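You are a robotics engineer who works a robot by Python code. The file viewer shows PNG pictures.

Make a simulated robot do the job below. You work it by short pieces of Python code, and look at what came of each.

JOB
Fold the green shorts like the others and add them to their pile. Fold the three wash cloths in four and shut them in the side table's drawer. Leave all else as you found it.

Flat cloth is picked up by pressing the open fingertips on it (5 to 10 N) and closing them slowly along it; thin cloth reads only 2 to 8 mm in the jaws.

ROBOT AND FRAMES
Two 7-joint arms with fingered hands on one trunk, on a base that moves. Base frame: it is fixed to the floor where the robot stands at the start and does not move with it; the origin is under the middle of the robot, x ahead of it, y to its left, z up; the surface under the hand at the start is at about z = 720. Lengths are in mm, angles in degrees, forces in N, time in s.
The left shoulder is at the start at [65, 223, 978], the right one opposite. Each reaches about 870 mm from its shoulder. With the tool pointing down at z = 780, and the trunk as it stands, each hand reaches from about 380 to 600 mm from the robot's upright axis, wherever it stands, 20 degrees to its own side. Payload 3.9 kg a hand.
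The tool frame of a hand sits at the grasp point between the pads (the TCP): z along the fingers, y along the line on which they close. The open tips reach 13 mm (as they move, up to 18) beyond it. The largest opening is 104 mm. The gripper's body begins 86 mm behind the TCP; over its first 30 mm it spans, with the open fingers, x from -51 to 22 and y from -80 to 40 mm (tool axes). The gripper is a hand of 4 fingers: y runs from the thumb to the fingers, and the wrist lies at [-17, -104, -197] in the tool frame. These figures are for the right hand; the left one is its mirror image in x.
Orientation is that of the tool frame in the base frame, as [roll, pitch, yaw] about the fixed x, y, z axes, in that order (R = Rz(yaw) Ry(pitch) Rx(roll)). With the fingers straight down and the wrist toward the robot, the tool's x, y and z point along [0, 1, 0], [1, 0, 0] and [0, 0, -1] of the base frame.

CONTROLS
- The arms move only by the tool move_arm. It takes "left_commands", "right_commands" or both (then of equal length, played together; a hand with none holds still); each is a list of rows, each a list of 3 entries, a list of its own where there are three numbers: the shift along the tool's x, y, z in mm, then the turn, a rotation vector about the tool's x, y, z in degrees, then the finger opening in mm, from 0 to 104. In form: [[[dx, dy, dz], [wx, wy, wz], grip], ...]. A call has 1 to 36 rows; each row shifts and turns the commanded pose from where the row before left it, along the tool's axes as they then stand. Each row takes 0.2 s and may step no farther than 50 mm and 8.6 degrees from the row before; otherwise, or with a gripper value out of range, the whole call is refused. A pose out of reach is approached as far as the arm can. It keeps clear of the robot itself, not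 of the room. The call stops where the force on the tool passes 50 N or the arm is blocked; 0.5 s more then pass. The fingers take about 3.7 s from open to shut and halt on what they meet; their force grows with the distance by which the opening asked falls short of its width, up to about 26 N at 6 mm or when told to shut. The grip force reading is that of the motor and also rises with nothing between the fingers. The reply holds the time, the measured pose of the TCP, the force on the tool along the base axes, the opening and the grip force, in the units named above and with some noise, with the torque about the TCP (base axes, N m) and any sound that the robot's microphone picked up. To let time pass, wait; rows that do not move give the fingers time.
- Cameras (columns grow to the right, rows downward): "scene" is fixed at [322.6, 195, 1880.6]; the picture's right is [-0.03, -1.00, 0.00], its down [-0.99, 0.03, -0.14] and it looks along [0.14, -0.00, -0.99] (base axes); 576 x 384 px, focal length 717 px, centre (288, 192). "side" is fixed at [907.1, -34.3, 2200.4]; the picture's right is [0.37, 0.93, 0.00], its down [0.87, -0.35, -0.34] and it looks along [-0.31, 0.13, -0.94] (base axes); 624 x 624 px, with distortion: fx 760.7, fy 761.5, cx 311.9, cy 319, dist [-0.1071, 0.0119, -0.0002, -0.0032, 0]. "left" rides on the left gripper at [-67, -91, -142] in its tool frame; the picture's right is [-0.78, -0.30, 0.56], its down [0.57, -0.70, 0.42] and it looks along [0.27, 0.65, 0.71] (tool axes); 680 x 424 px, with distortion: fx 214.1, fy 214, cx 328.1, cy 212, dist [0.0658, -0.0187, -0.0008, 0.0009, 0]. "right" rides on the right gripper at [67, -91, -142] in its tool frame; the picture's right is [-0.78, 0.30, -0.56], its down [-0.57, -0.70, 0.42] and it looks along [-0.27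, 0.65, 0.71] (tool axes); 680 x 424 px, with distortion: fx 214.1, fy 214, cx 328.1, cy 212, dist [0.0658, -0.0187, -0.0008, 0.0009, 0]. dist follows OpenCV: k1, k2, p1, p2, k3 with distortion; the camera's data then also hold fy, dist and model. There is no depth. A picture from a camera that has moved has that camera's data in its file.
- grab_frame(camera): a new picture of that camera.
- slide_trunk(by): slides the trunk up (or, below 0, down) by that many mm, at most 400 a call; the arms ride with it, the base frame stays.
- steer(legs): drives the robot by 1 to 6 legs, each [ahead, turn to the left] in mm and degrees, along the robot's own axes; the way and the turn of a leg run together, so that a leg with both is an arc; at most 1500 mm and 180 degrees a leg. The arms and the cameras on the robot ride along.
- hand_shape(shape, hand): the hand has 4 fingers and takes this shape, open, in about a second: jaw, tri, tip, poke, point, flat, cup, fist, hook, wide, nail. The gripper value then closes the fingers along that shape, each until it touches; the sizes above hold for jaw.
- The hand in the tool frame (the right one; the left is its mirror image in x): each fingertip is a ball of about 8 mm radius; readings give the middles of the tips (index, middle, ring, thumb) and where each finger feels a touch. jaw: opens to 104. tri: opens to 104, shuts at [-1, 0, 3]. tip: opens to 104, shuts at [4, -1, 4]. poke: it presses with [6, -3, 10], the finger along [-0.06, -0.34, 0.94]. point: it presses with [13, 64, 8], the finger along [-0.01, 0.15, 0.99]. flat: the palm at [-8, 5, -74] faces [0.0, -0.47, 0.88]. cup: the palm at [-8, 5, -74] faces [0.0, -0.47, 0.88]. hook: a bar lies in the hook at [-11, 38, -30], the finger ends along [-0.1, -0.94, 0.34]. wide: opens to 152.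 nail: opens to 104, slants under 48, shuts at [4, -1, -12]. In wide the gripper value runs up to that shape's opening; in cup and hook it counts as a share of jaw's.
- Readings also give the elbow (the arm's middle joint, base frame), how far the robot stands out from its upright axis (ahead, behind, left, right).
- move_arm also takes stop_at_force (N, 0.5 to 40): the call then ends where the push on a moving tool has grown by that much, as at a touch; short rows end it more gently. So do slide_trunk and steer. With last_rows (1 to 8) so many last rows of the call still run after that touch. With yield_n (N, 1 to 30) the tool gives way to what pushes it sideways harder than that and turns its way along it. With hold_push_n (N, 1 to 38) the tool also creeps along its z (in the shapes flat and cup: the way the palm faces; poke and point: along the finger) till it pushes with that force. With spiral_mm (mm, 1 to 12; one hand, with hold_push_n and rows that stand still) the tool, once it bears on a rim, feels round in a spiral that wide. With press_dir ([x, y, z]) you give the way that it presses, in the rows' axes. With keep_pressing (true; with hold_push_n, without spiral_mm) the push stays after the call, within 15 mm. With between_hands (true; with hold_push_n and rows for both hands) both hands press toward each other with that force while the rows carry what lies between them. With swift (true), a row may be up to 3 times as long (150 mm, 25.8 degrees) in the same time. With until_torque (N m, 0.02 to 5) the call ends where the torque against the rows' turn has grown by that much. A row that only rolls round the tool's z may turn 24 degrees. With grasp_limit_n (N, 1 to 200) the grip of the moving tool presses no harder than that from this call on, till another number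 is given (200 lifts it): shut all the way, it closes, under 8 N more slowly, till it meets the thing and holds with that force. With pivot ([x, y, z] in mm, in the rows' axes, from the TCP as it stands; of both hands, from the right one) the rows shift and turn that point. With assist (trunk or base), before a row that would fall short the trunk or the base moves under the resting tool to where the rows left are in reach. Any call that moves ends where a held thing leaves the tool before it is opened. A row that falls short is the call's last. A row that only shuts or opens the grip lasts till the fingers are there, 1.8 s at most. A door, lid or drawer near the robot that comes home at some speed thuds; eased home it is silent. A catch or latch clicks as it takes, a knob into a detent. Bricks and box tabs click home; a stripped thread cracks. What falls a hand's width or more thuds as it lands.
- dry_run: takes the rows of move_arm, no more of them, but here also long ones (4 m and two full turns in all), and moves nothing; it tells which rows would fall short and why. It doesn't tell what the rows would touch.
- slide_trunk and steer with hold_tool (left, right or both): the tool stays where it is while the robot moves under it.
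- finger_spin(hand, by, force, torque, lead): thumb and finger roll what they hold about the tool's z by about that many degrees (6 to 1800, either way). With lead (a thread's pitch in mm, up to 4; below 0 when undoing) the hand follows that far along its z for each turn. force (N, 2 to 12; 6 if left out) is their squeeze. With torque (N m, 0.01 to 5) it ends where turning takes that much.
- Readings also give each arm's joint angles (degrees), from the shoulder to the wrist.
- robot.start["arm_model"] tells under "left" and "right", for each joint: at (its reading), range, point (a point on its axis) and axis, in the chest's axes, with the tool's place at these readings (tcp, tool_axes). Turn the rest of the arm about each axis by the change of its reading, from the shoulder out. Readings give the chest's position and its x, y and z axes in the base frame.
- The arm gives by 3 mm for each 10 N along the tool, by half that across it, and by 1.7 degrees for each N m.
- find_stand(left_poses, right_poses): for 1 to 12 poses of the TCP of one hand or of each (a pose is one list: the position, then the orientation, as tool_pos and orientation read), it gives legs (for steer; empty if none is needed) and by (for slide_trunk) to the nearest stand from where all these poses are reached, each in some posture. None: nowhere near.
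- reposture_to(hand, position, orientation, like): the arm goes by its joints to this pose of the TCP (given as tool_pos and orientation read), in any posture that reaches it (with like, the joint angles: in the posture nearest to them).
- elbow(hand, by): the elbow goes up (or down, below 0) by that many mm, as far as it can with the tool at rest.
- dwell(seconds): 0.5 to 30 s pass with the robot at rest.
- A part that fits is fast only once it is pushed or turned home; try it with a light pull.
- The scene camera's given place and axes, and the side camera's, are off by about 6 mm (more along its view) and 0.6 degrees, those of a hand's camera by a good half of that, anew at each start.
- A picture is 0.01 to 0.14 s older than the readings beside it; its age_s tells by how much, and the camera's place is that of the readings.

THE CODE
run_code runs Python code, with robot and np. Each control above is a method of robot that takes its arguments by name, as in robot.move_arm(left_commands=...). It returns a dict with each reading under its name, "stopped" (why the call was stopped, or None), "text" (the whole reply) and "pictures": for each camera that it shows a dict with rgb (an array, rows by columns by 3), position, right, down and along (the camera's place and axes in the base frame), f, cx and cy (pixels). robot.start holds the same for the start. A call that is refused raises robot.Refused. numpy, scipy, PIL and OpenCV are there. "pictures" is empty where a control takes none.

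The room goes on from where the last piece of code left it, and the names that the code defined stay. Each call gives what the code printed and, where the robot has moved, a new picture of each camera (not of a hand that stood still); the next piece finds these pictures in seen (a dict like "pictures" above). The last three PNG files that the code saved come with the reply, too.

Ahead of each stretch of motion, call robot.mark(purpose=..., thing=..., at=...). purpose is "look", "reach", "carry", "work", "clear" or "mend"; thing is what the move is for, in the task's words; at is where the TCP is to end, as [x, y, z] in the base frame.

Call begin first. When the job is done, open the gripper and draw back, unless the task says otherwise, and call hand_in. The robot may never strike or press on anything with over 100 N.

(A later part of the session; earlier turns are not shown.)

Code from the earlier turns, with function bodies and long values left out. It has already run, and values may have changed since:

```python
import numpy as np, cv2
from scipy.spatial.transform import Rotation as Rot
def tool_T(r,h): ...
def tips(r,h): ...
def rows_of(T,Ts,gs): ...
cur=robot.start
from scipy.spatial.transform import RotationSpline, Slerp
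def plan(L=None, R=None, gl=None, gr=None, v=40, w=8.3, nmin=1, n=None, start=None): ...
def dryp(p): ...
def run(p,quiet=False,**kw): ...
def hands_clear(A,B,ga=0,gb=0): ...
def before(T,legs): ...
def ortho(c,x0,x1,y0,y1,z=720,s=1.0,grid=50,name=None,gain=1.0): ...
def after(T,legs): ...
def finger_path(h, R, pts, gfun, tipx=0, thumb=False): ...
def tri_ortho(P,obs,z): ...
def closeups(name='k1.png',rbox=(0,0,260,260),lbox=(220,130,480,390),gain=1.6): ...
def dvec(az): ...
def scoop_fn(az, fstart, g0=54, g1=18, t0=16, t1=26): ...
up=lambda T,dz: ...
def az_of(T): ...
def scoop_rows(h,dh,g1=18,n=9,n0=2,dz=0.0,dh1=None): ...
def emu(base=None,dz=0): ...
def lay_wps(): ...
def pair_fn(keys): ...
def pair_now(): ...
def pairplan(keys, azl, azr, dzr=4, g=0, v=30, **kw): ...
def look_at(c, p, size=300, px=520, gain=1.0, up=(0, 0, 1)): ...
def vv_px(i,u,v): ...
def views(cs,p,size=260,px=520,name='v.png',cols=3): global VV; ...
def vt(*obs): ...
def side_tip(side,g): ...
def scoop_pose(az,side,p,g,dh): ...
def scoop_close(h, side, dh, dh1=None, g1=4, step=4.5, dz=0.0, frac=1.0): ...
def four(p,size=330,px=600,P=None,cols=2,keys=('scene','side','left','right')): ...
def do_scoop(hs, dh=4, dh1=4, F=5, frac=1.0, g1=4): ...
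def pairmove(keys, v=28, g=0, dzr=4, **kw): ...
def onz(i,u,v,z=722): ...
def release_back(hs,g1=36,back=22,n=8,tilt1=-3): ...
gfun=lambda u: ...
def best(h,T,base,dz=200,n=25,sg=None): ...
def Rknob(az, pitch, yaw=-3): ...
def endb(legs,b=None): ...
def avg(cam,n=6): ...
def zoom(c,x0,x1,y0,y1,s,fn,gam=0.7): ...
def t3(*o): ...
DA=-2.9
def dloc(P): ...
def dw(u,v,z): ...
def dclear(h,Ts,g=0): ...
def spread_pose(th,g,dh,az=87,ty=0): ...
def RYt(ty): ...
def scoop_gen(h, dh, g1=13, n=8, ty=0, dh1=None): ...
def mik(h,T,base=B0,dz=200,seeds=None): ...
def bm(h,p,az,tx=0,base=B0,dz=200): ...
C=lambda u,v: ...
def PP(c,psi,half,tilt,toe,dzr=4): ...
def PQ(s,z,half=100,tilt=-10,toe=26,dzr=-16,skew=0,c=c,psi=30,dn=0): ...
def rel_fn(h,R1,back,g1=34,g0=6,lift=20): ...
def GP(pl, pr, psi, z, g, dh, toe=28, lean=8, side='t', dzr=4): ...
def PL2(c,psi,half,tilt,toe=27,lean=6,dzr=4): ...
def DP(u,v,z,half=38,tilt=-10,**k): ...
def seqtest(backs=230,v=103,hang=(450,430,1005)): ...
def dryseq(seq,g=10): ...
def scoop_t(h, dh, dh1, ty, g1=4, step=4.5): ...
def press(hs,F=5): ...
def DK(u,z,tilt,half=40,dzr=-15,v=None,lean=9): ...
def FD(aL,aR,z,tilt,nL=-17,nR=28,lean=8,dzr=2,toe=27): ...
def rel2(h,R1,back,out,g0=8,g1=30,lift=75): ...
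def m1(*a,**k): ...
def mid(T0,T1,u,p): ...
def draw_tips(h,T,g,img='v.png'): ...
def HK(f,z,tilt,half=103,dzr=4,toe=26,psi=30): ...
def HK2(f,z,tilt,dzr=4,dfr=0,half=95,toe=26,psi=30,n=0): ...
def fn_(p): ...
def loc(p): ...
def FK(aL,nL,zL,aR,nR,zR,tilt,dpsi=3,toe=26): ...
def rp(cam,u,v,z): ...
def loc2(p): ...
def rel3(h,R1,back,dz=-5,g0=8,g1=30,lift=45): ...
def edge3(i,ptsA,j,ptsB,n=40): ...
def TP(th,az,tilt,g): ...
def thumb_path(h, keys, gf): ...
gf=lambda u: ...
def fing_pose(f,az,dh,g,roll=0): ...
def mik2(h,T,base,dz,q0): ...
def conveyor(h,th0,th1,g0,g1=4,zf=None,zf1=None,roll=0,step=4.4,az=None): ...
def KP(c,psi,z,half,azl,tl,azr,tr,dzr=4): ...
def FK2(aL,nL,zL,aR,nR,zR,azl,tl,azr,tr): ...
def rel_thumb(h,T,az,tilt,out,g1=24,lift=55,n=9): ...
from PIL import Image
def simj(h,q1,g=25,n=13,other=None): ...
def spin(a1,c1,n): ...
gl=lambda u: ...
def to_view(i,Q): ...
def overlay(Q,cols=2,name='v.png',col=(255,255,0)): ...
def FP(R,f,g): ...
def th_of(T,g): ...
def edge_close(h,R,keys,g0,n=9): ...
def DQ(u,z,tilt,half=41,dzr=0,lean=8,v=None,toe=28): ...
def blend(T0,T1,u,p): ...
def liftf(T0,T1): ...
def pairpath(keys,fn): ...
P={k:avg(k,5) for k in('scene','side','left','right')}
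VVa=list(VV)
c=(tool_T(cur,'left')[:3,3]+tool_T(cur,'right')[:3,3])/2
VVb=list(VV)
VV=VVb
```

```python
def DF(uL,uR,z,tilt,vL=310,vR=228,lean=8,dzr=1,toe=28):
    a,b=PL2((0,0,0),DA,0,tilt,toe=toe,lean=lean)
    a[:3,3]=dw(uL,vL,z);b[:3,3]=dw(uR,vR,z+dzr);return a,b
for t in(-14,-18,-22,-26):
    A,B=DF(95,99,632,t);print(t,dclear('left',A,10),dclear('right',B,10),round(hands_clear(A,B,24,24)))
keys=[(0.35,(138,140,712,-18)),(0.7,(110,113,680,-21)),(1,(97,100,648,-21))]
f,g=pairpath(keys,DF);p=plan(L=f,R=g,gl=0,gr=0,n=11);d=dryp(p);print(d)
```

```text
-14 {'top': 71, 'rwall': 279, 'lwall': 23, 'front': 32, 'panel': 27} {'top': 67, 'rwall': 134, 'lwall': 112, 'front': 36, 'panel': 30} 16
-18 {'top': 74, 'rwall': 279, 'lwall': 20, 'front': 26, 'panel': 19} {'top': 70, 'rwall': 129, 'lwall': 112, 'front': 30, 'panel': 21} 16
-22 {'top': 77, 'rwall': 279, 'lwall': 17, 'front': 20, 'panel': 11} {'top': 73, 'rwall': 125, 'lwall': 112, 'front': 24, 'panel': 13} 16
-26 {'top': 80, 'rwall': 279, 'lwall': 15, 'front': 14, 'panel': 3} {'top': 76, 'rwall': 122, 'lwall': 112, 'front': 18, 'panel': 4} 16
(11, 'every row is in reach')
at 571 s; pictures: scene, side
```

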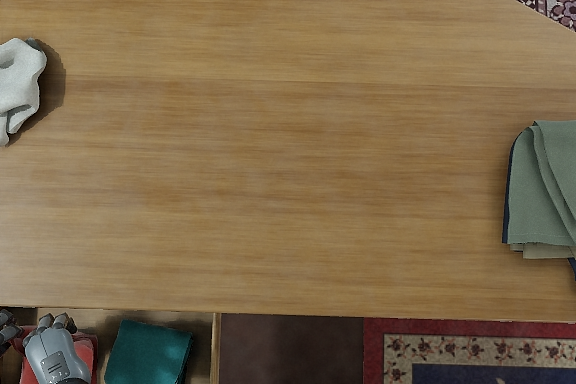

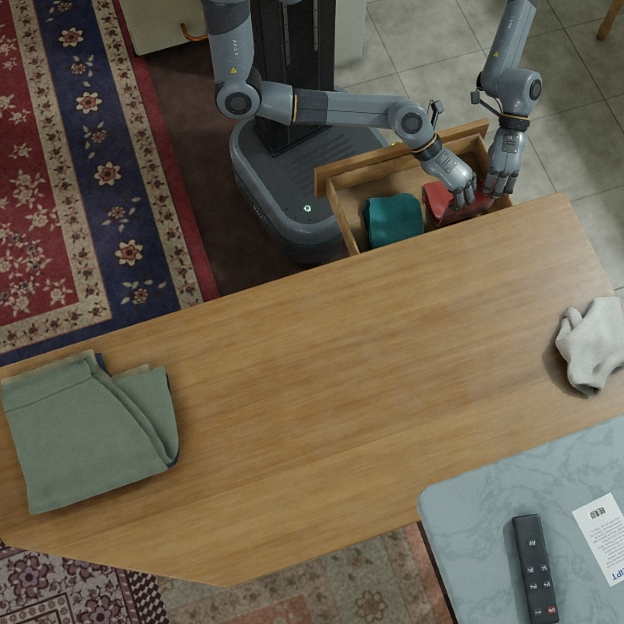

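```python
keys=[(0.35,(138,140,712,-18)),(0.7,(110,113,680,-19)),(1,(97,100,646,-18))]
f,g=pairpath(keys,DF);p=plan(L=f,R=g,gl=0,gr=0,n=11);d=dryp(p);print(d)
if 'every' in d[1]:
    robot.mark(purpose='work',thing='red wash cloth',at=f(1)[:3,3].round().tolist())
    run(p)
    P=four(dw(110,268,625),size=260,px=600)
```

```text
(11, 'every row is in reach')
t 574.0 stopped None base [-232.3, 421.9, 9.9] chest z 1205.6
l [210.4, 639.3, 646.5] az -32 z [0.24, -0.13, -0.96] F [0.3, 0.1, 0.2] open 5.6 gf 26.1 q [4, 44, -55, 89, 2, -4, 32] el [-192, 844, 984]
r [209.0, 557.6, 647.0] az 27 z [0.25, 0.11, -0.96] F [0.7, 0.3, -0.8] open 5.1 gf 26.0 q [6, 12, -63, 74, -48, -40, 82] el [-69, 189, 920]
   left joints allow a turn about the tool's z of : [300.0, -40.0]
   right joints allow a turn about the tool's z of : [40.0, -190.0]
at 574 s; pictures: scene, right, left, side, v.png
```

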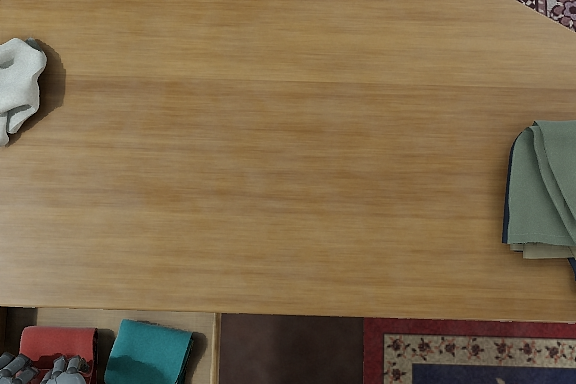

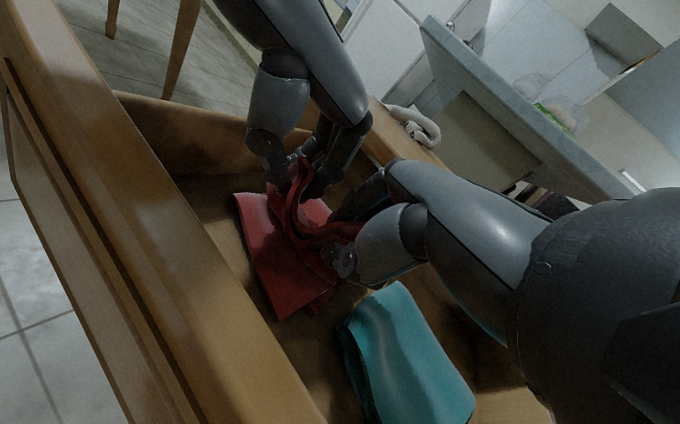

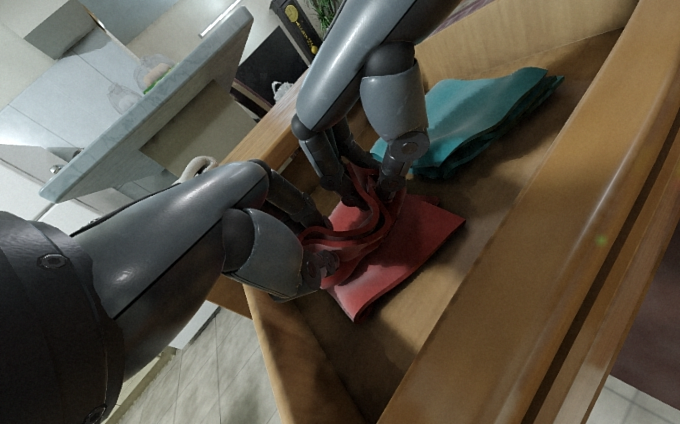

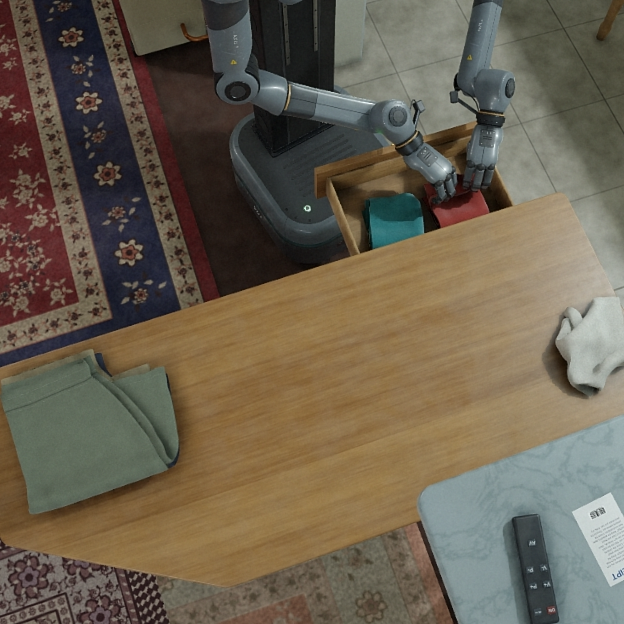

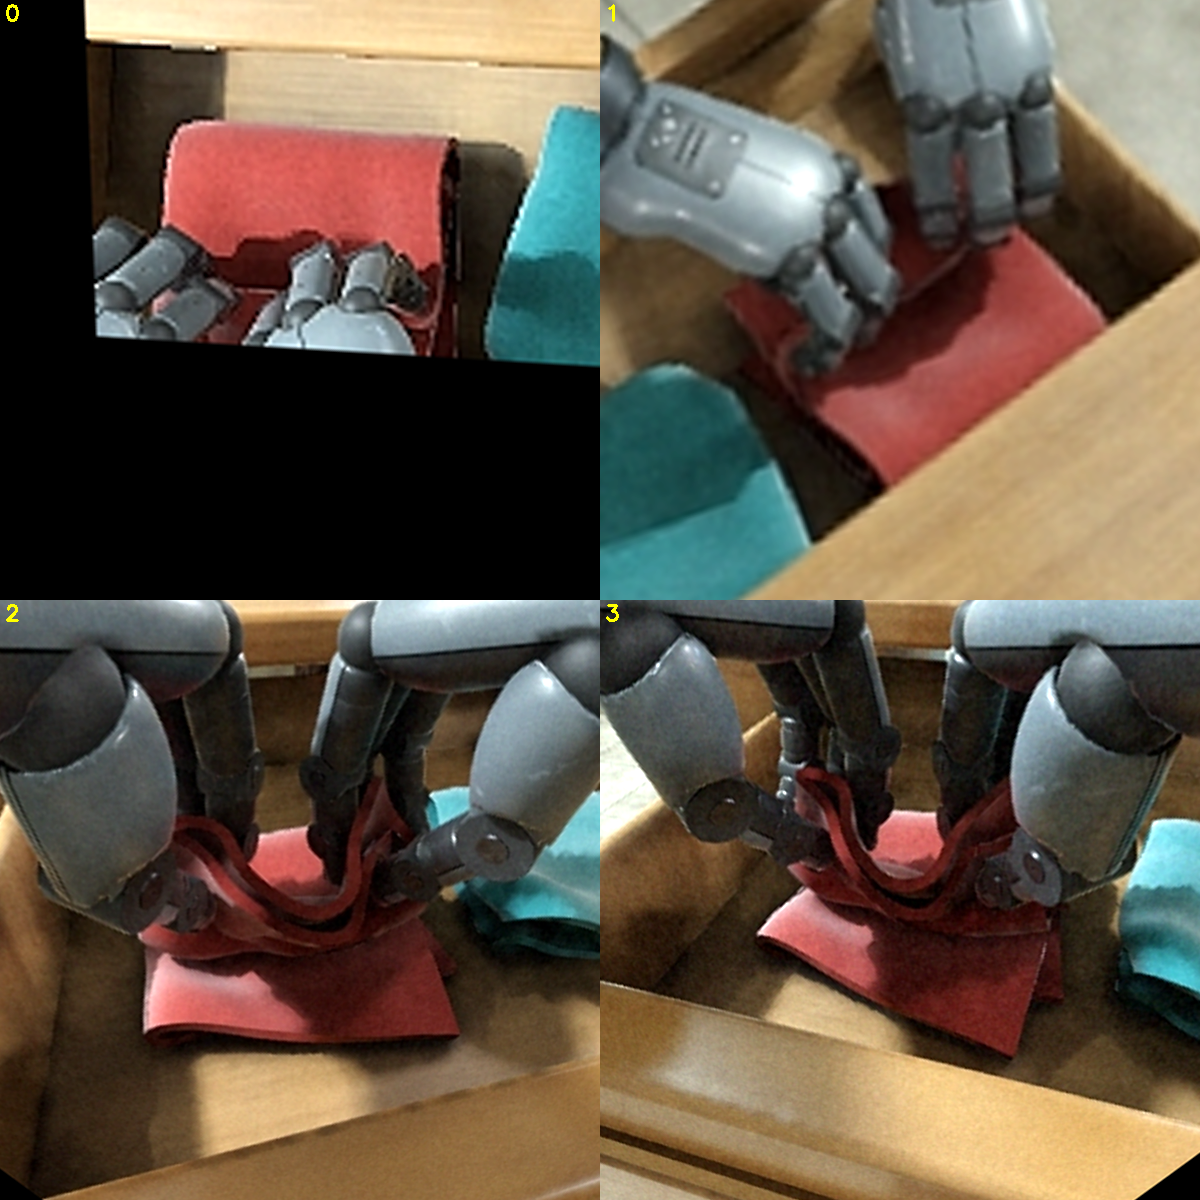

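```python
print('apex',[dloc(onz(0,*uv,616)).round() for uv in[(190,121),(300,127),(455,139)]])
print('L cam',[dloc(onz(2,*uv,z)).round() for uv,z in[((146,1030),612),((459,1034),606),((456,968),600)]])
print('R cam',[dloc(onz(3,*uv,z)).round() for uv,z in[((757,935),612),((1011,1055),606),((1063,997),600)]])
print('side',[dloc(onz(1,*uv,z)).round() for uv,z in[((724,293),608),((740,368),602)]])
print(dloc(vt((1,724,293),(2,459,1034))[0]).round(),dloc(vt((1,724,293),(3,1011,1055))[0]).round())
print([dloc(tips(cur,h)).round() for h in('left','right')])
overlay(np.r_[tips(cur,'left'),tips(cur,'right')])
```

```text
apex [array([184., 325., 616.]), array([184., 275., 616.]), array([183., 205., 616.])]
L cam [array([ 68., 336., 612.]), array([ 42., 226., 606.]), array([ 76., 206., 600.])]
R cam [array([ 86., 326., 612.]), array([ 59., 213., 606.]), array([ 96., 194., 600.])]
side [array([ 50., 218., 608.]), array([ 81., 201., 602.])]
[ 46. 221. 599.] [ 53. 215. 615.]
[array([[105., 296., 646.],
       [112., 313., 646.],
       [116., 333., 649.],
       [ 92., 311., 645.]]), array([[108., 241., 647.],
       [116., 224., 647.],
       [119., 204., 649.],
       [ 95., 226., 646.]])]
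at 574 s; pictures: v.png
```

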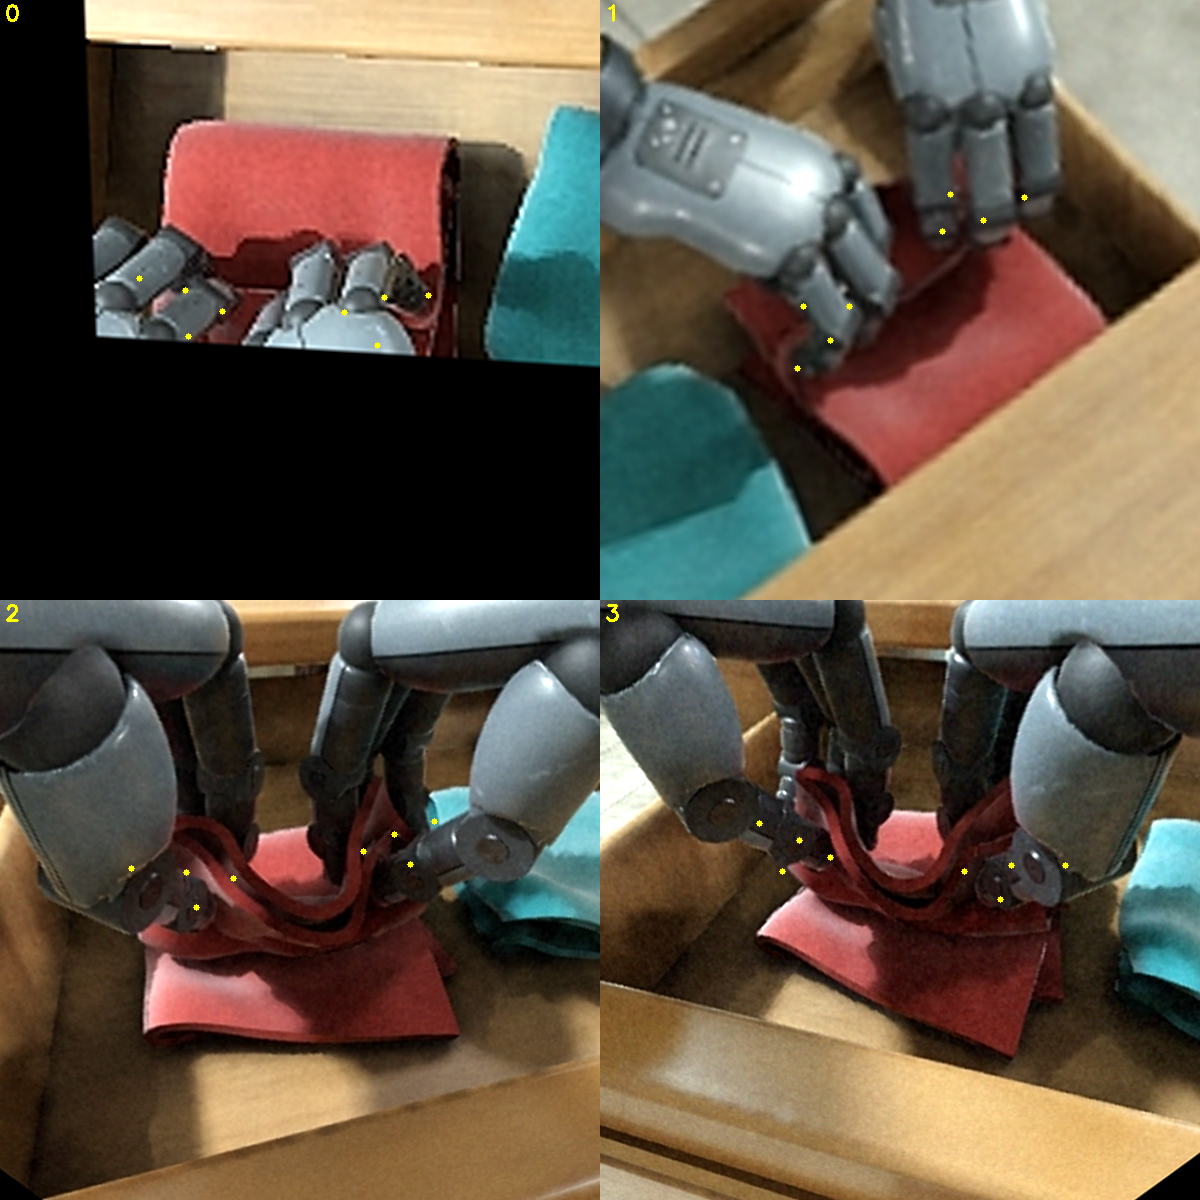

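```python
keys=[(0.5,(104,109,641,-20)),(1,(108,114,633,-21))]
f,g=pairpath(keys,DF);p=plan(L=f,R=g,gl=0,gr=0,n=5);d=dryp(p);print(d,dclear('left',f(1),10))
if 'every' in d[1]:
    robot.mark(purpose='work',thing='red wash cloth',at=f(1)[:3,3].round().tolist())
    run(p)
    P=four(dw(110,268,625),size=260,px=600)
```

```text
(5, 'every row is in reach') {'top': 63, 'rwall': 279, 'lwall': 19, 'front': 33, 'panel': 19}
t 575.4 stopped None base [-232.3, 421.9, 9.9] chest z 1205.7
l [221.1, 639.5, 632.9] az -33 z [0.28, -0.13, -0.95] F [0.4, -0.3, 0.9] open 5.6 gf 25.8 q [4, 40, -53, 83, 0, -1, 30] el [-190, 827, 971]
r [222.6, 557.9, 634.5] az 26 z [0.29, 0.1, -0.95] F [0.2, 0.3, 0.3] open 5.1 gf 25.6 q [8, 11, -62, 68, -54, -38, 88] el [-62, 199, 921]
   left joints allow a turn about the tool's z of : [290.0, -40.0]
   right joints allow a turn about the tool's z of : [40.0, -180.0]
at 575 s; pictures: scene, right, left, side, v.png
```

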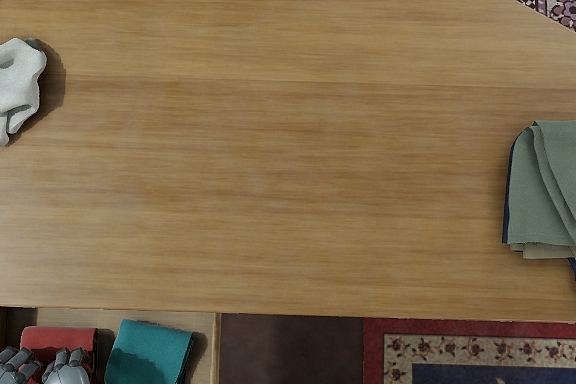

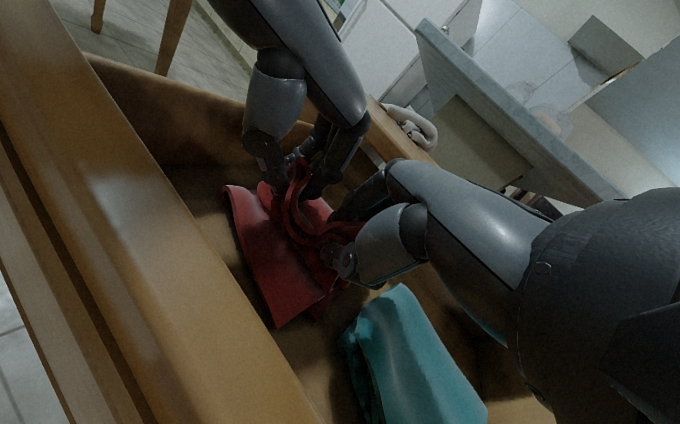

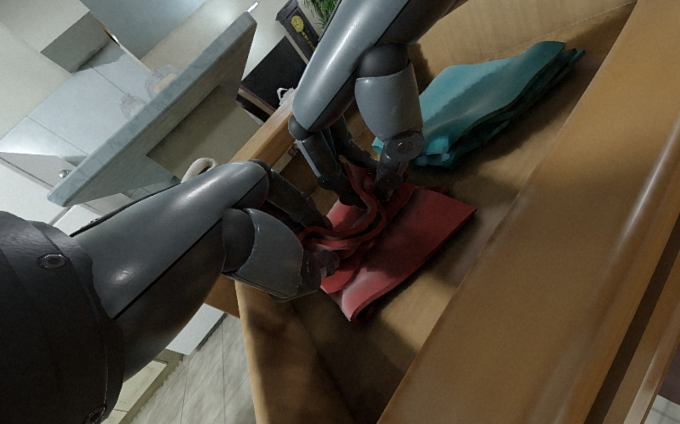

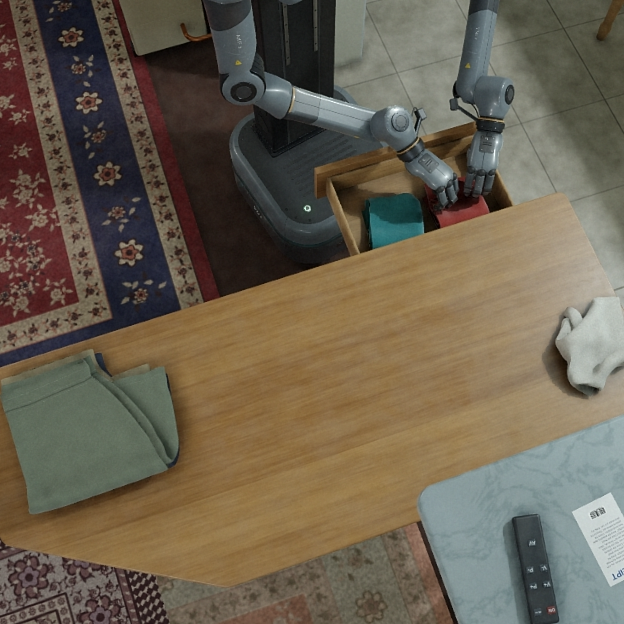

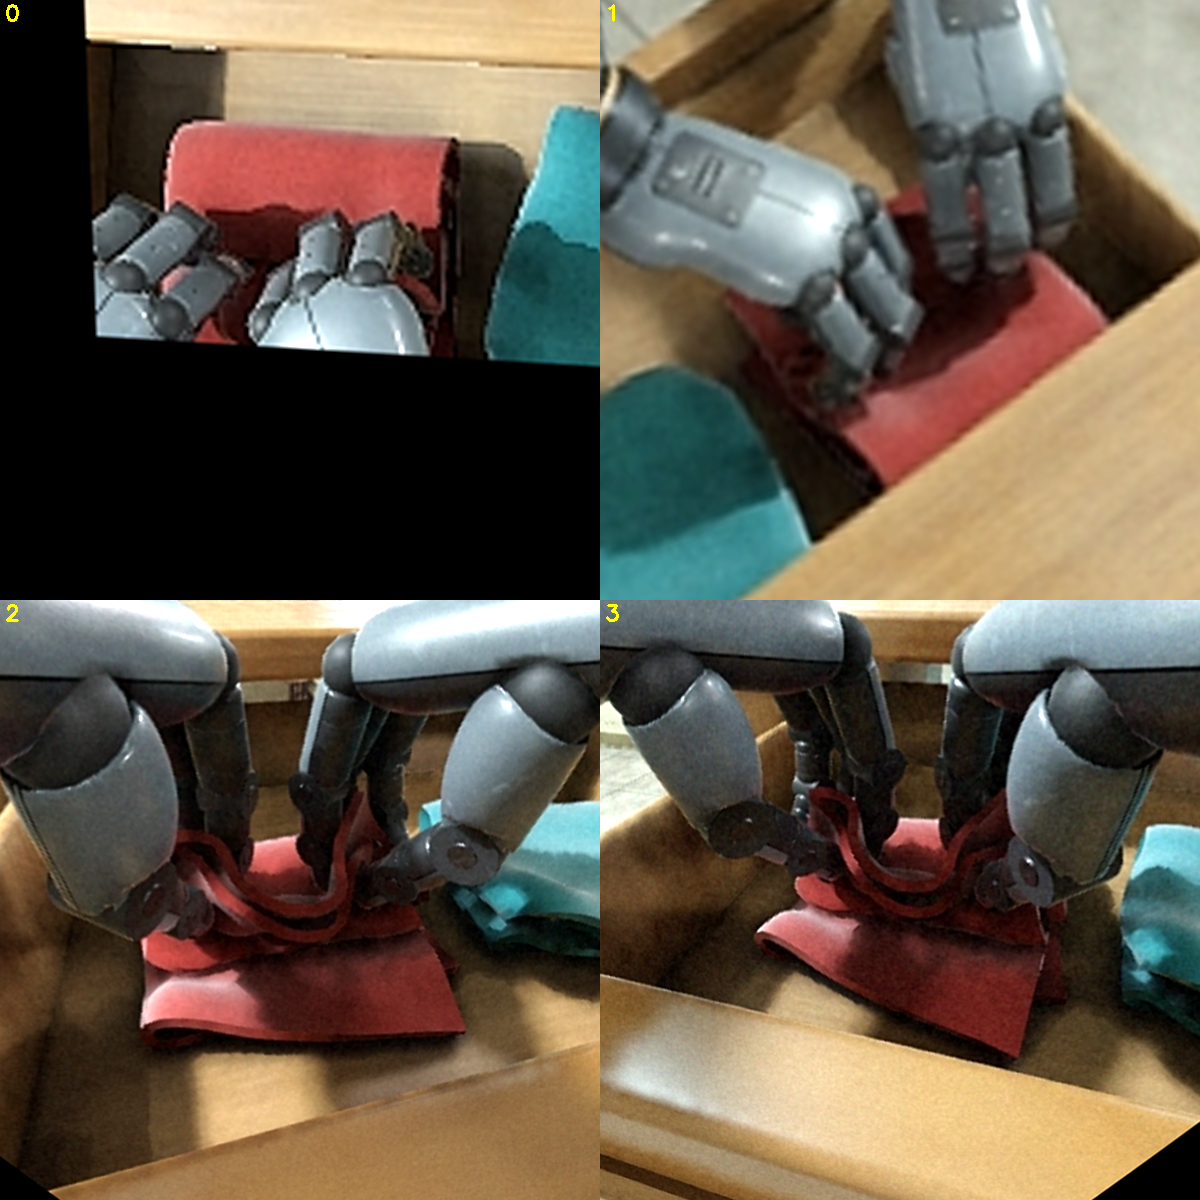

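```python
keys=[(0.3,(104,108,668,-19)),(0.55,(130,134,704,-18)),(0.78,(162,166,716,-18)),(1,(166,171,694,-19))]
f,g=pairpath(keys,DF);p=plan(L=f,R=g,gl=0,gr=0,n=11);d=dryp(p);print(d,dclear('left',[f(u) for u in np.linspace(0,1,12)],10),dclear('right',[g(u) for u in np.linspace(0,1,12)],10))
if 'every' in d[1]:
    robot.mark(purpose='mend',thing='red wash cloth',at=f(1)[:3,3].round().tolist())
    run(p)
    P=four(dw(130,268,640),size=280,px=600)
```

```text
(11, 'every row is in reach') {'top': 10, 'rwall': 279, 'lwall': 19, 'front': 33, 'panel': 19} {'top': 8, 'rwall': 127, 'lwall': 112, 'front': 39, 'panel': 24}
t 578.0 stopped None base [-232.3, 421.9, 9.9] chest z 1205.4
l [279.3, 637.6, 693.7] az -32 z [0.26, -0.14, -0.96] F [0.2, -0.1, -0.4] open 5.4 gf 26.5 q [18, 47, -61, 89, 10, -8, 35] el [-133, 859, 1007]
r [280.6, 553.9, 694.7] az 27 z [0.27, 0.11, -0.96] F [0.4, 0.4, -1.1] open 5.1 gf 25.4 q [13, 14, -58, 78, -34, -41, 70] el [-33, 191, 928]
   left joints allow a turn about the tool's z of : [300.0, -40.0]
   right joints allow a turn about the tool's z of : [40.0, -180.0]
at 578 s; pictures: scene, right, left, side, v.png
```

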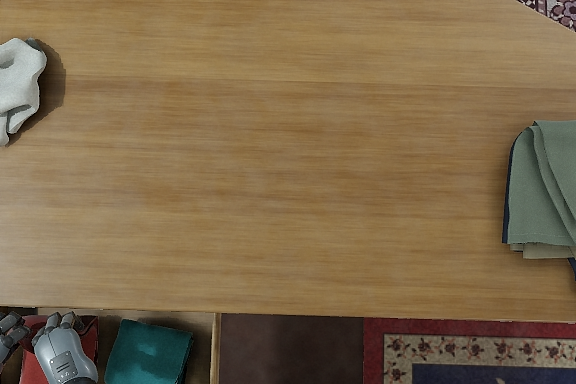

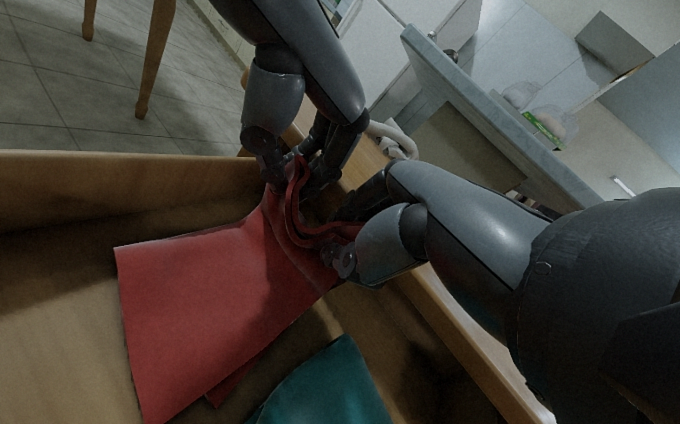

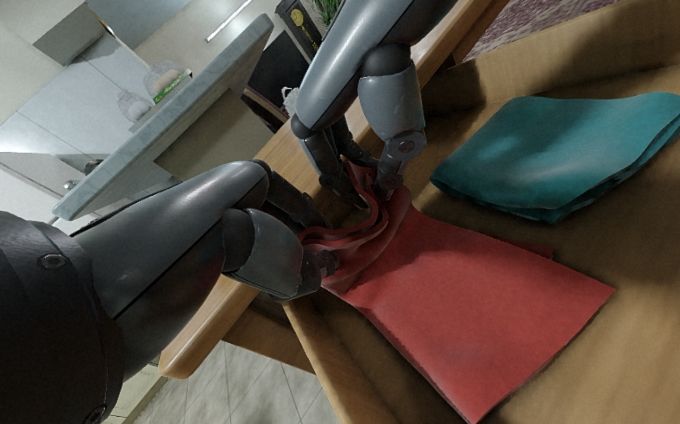

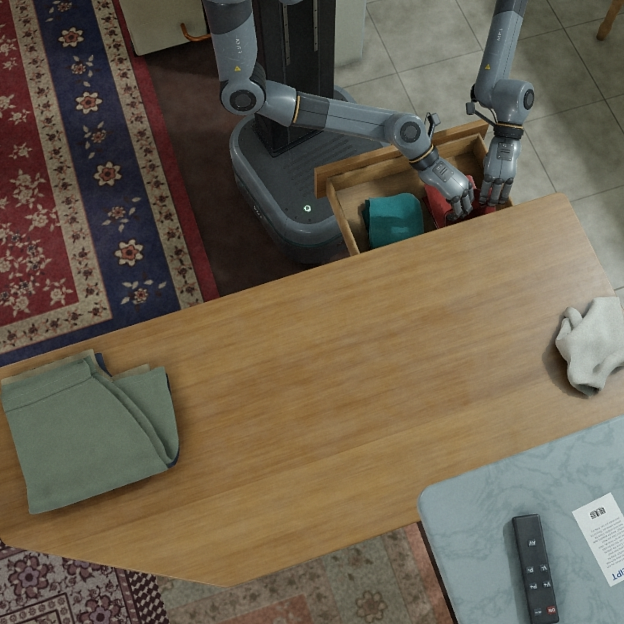

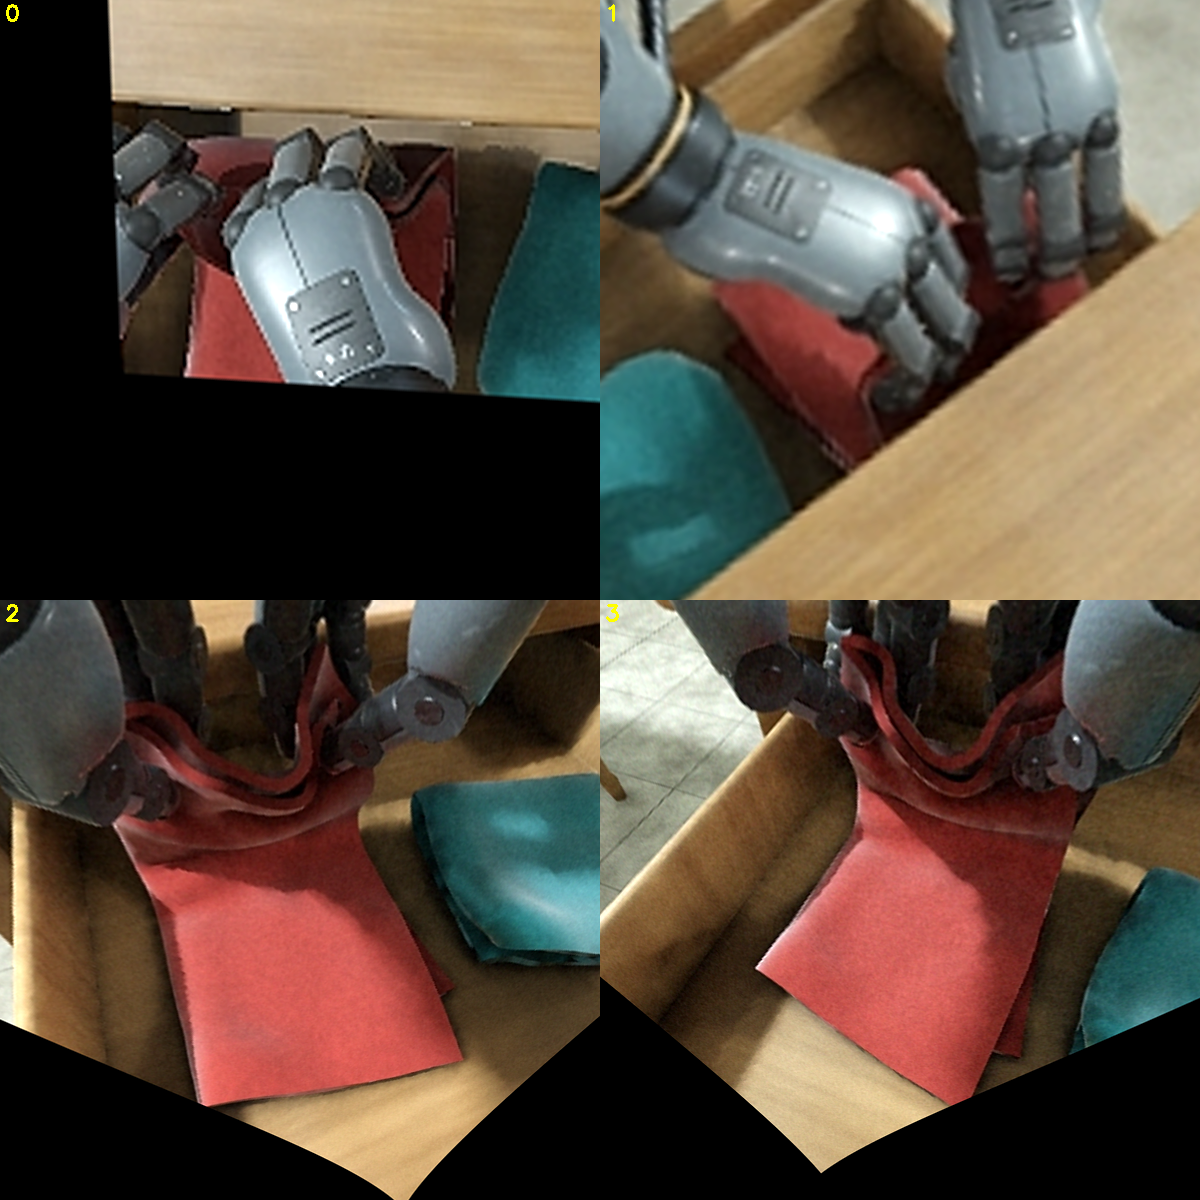

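```python
print('apex',[dloc(onz(0,*uv,620)).round() for uv in[(230,137),(453,146)]])
keys=[(0.3,(144,149,685,-20)),(0.6,(120,124,666,-20)),(0.83,(105,108,648,-19)),(1,(99,102,635,-18))]
f,g=pairpath(keys,DF);p=plan(L=f,R=g,gl=0,gr=0,n=10);d=dryp(p);print(d,dclear('left',[f(u) for u in np.linspace(0,1,12)],10))
if 'every' in d[1]:
    robot.mark(purpose='work',thing='red wash cloth',at=f(1)[:3,3].round().tolist())
    run(p)
    P=four(dw(110,268,625),size=260,px=600)
```

```text
apex [array([203., 313., 620.]), array([205., 204., 620.])]
(10, 'every row is in reach') {'top': 10, 'rwall': 279, 'lwall': 22, 'front': 31, 'panel': 23}
t 580.4 stopped None base [-232.3, 421.9, 9.9] chest z 1206.0
l [212.1, 640.3, 635.3] az -32 z [0.23, -0.13, -0.96] F [0.2, 0.1, 0.1] open 5.4 gf 26.0 q [5, 43, -56, 86, 3, -4, 31] el [-187, 839, 981]
r [211.4, 558.4, 635.6] az 26 z [0.25, 0.11, -0.96] F [0.9, 0.2, -0.5] open 5.1 gf 26.1 q [6, 11, -61, 71, -50, -38, 84] el [-72, 197, 920]
   left joints allow a turn about the tool's z of : [300.0, -40.0]
   right joints allow a turn about the tool's z of : [40.0, -190.0]
at 580 s; pictures: scene, right, left, side, v.png
```

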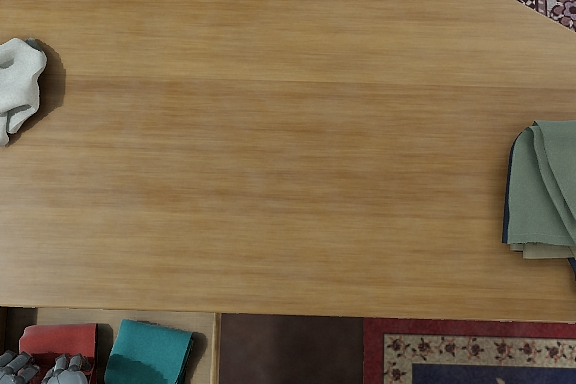

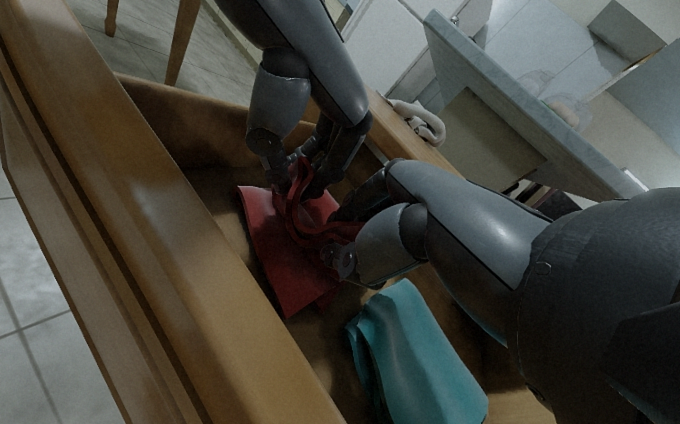

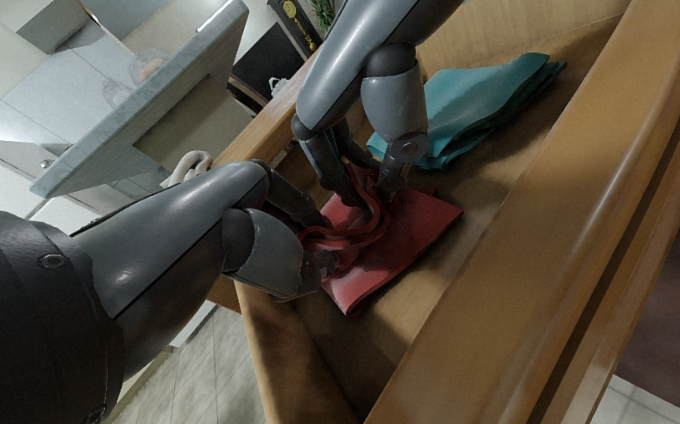

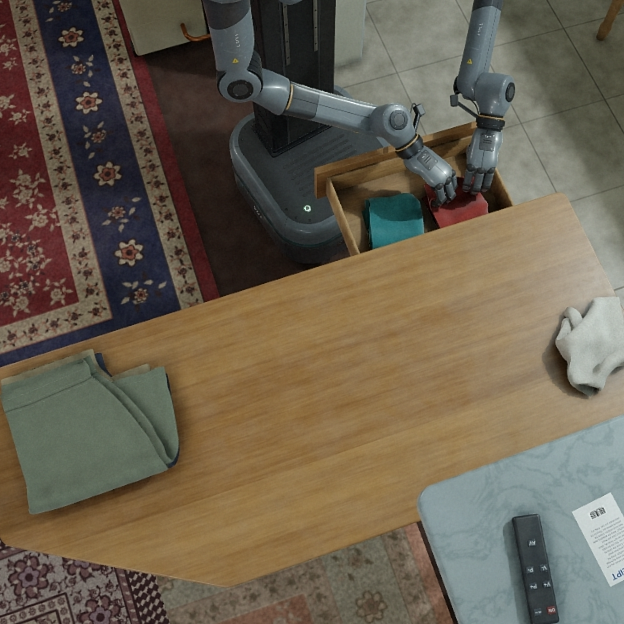

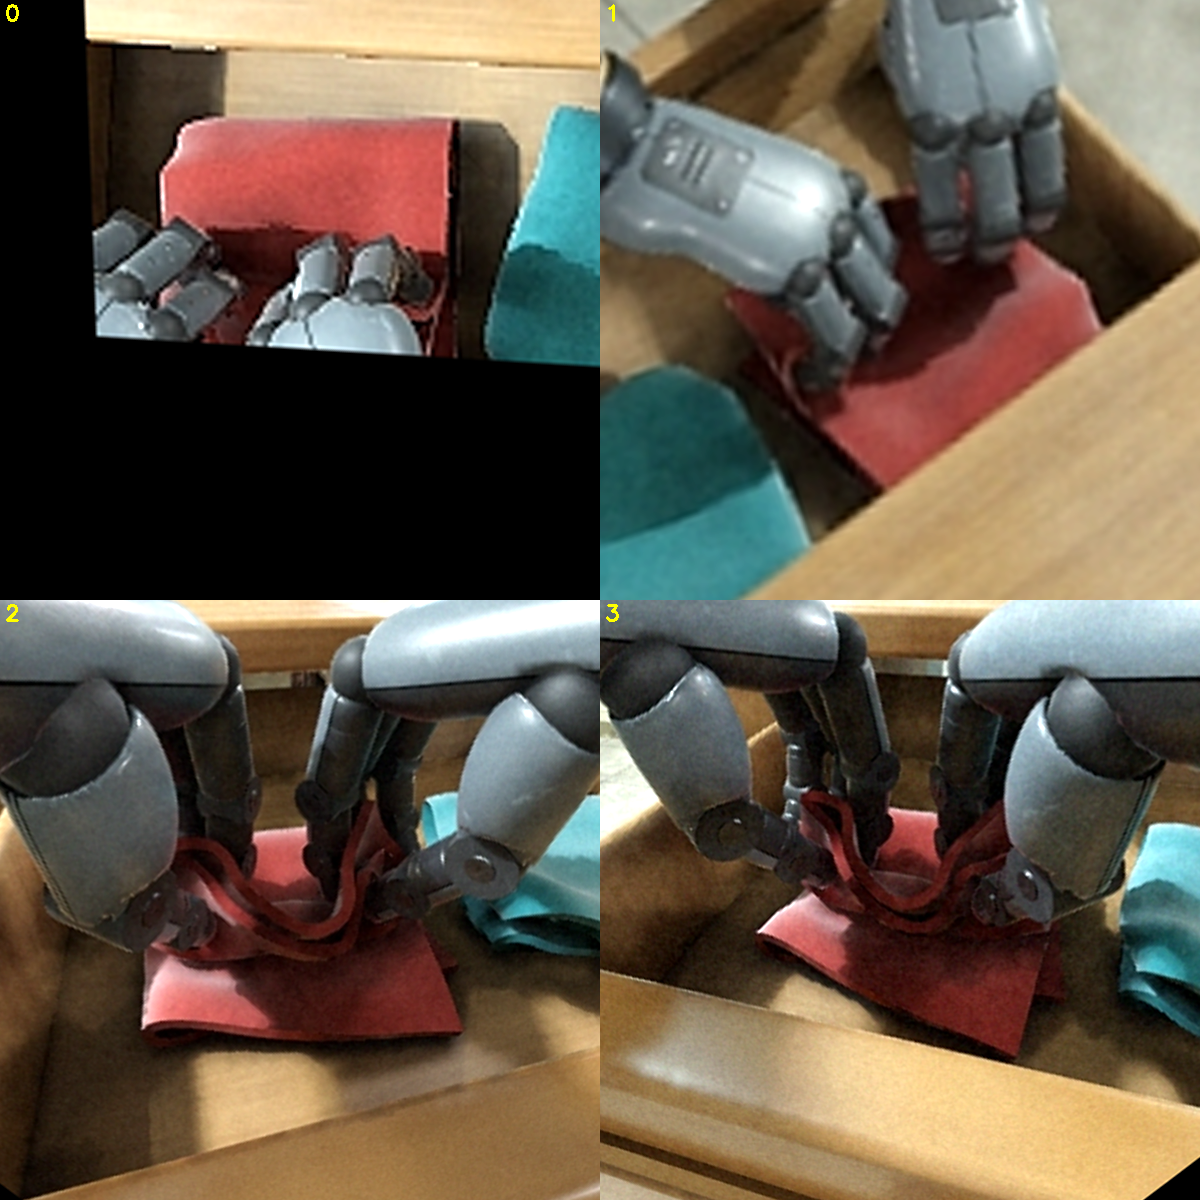

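```python
Fd=dw(1,0,0)-dw(0,0,0);Nd=dw(0,1,0)-dw(0,0,0)
def rel4(h,R1,keys,g1=38,ug=0.5):
    T=tool_T(cur,h);f0=T[:3,3]+T[:3,:3]@side_tip('f',4);S=Slerp([0,ug,1],Rot.from_matrix([T[:3,:3],R1,R1]))
    gf=lambda u:min(g1,4+(g1-4)*u/ug)
    return finger_path(h,lambda u:S(np.clip(u,0,1)).as_matrix(),[(0,f0)]+[(u,f0+d) for u,d in keys],gf),gf
A,B=DF(99,102,635,-6,toe=26,lean=7)
Z=np.array([0,0,1.])
fl,gf_=rel4('left',A[:3,:3],[(0.25,-1*Fd-2*Z),(0.55,-3*Fd-3*Z),(0.72,-1*Fd+16*Z+3*Nd),(1,16*Fd+100*Z+10*Nd)],g1=40,ug=0.55)
fr,_=rel4('right',B[:3,:3],[(0.25,-1*Fd-2*Z),(0.55,-3*Fd-3*Z),(0.72,-1*Fd+16*Z-4*Nd),(1,16*Fd+100*Z-22*Nd)],g1=40,ug=0.55)
n=14;us=[(i+1)/n for i in range(n)]
for u in us[1::2]: print(round(u,2),dloc(th_of(fl(u),gf_(u))).round(),dclear('left',fl(u),gf_(u)),dclear('right',fr(u),gf_(u))['panel'],round(hands_clear(fl(u),fr(u),gf_(u),gf_(u))))
p={'left_commands':rows_of(tool_T(cur,'left'),[fl(u) for u in us],[max(12,gf_(u)) for u in us]),'right_commands':rows_of(tool_T(cur,'right'),[fr(u) for u in us],[max(12,gf_(u)) for u in us])};print(dryp(p))
```

```text
0.14 [ 81. 319. 628.] {'top': 72, 'rwall': 281, 'lwall': 23, 'front': 31, 'panel': 27} 28 23
0.29 [ 72. 323. 627.] {'top': 73, 'rwall': 282, 'lwall': 20, 'front': 31, 'panel': 26} 30 25
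0.43 [ 62. 327. 627.] {'top': 74, 'rwall': 283, 'lwall': 18, 'front': 31, 'panel': 25} 28 26
0.57 [ 54. 330. 628.] {'top': 75, 'rwall': 283, 'lwall': 16, 'front': 27, 'panel': 24} 28 28
0.71 [ 56. 333. 646.] {'top': 70, 'rwall': 287, 'lwall': 19, 'front': 33, 'panel': 34} 37 34
0.86 [ 62. 336. 679.] {'top': 64, 'rwall': 294, 'lwall': 25, 'front': 54, 'panel': 48} 52 45
1.0 [ 73. 340. 731.] {'top': 69, 'rwall': 306, 'lwall': 61, 'front': 88, 'panel': 80} 84 60
(14, 'every row is in reach')
at 580 s; pictures: scene, side
```

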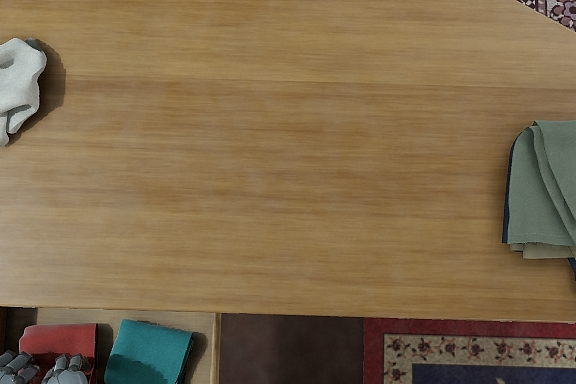

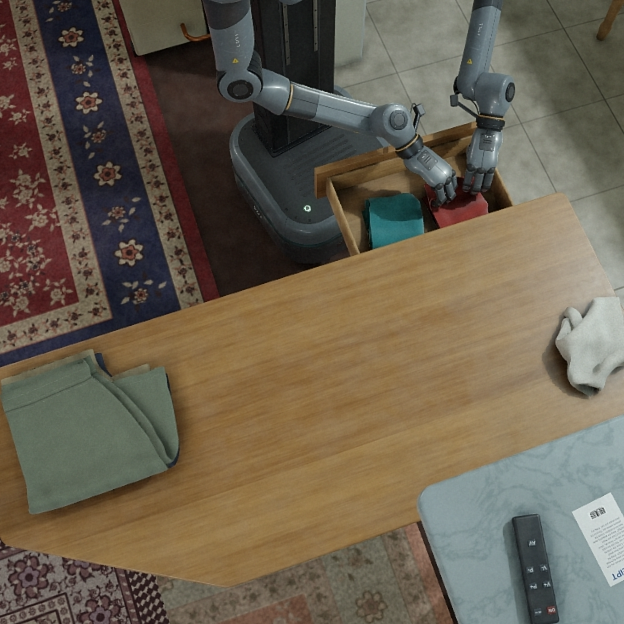

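```python
q={k:v[:11] for k,v in p.items()}
robot.mark(purpose='clear',thing='red wash cloth',at=fl(11/14)[:3,3].round().tolist())
run(q)
P=four(dw(110,268,625),size=260,px=600)
```

```text
t 583.1 stopped None base [-232.3, 421.9, 9.9] chest z 1205.8
l [197.8, 651.9, 664.8] az -29 z [0.04, -0.12, -0.99] F [0.0, 0.3, 0.1] open 38.4 gf 0.0 q [18, 56, -70, 98, 14, -14, 43] el [-147, 889, 1038]
r [195.7, 544.8, 664.7] az 23 z [0.06, 0.11, -0.99] F [0.7, 0.2, -0.7] open 40.2 gf 0.1 q [5, 15, -61, 86, -25, -48, 67] el [-71, 177, 922]
   left joints allow a turn about the tool's z of : [310.0, -50.0]
   right joints allow a turn about the tool's z of : [40.0, -220.0]
at 583 s; pictures: scene, right, left, side, v.png
```

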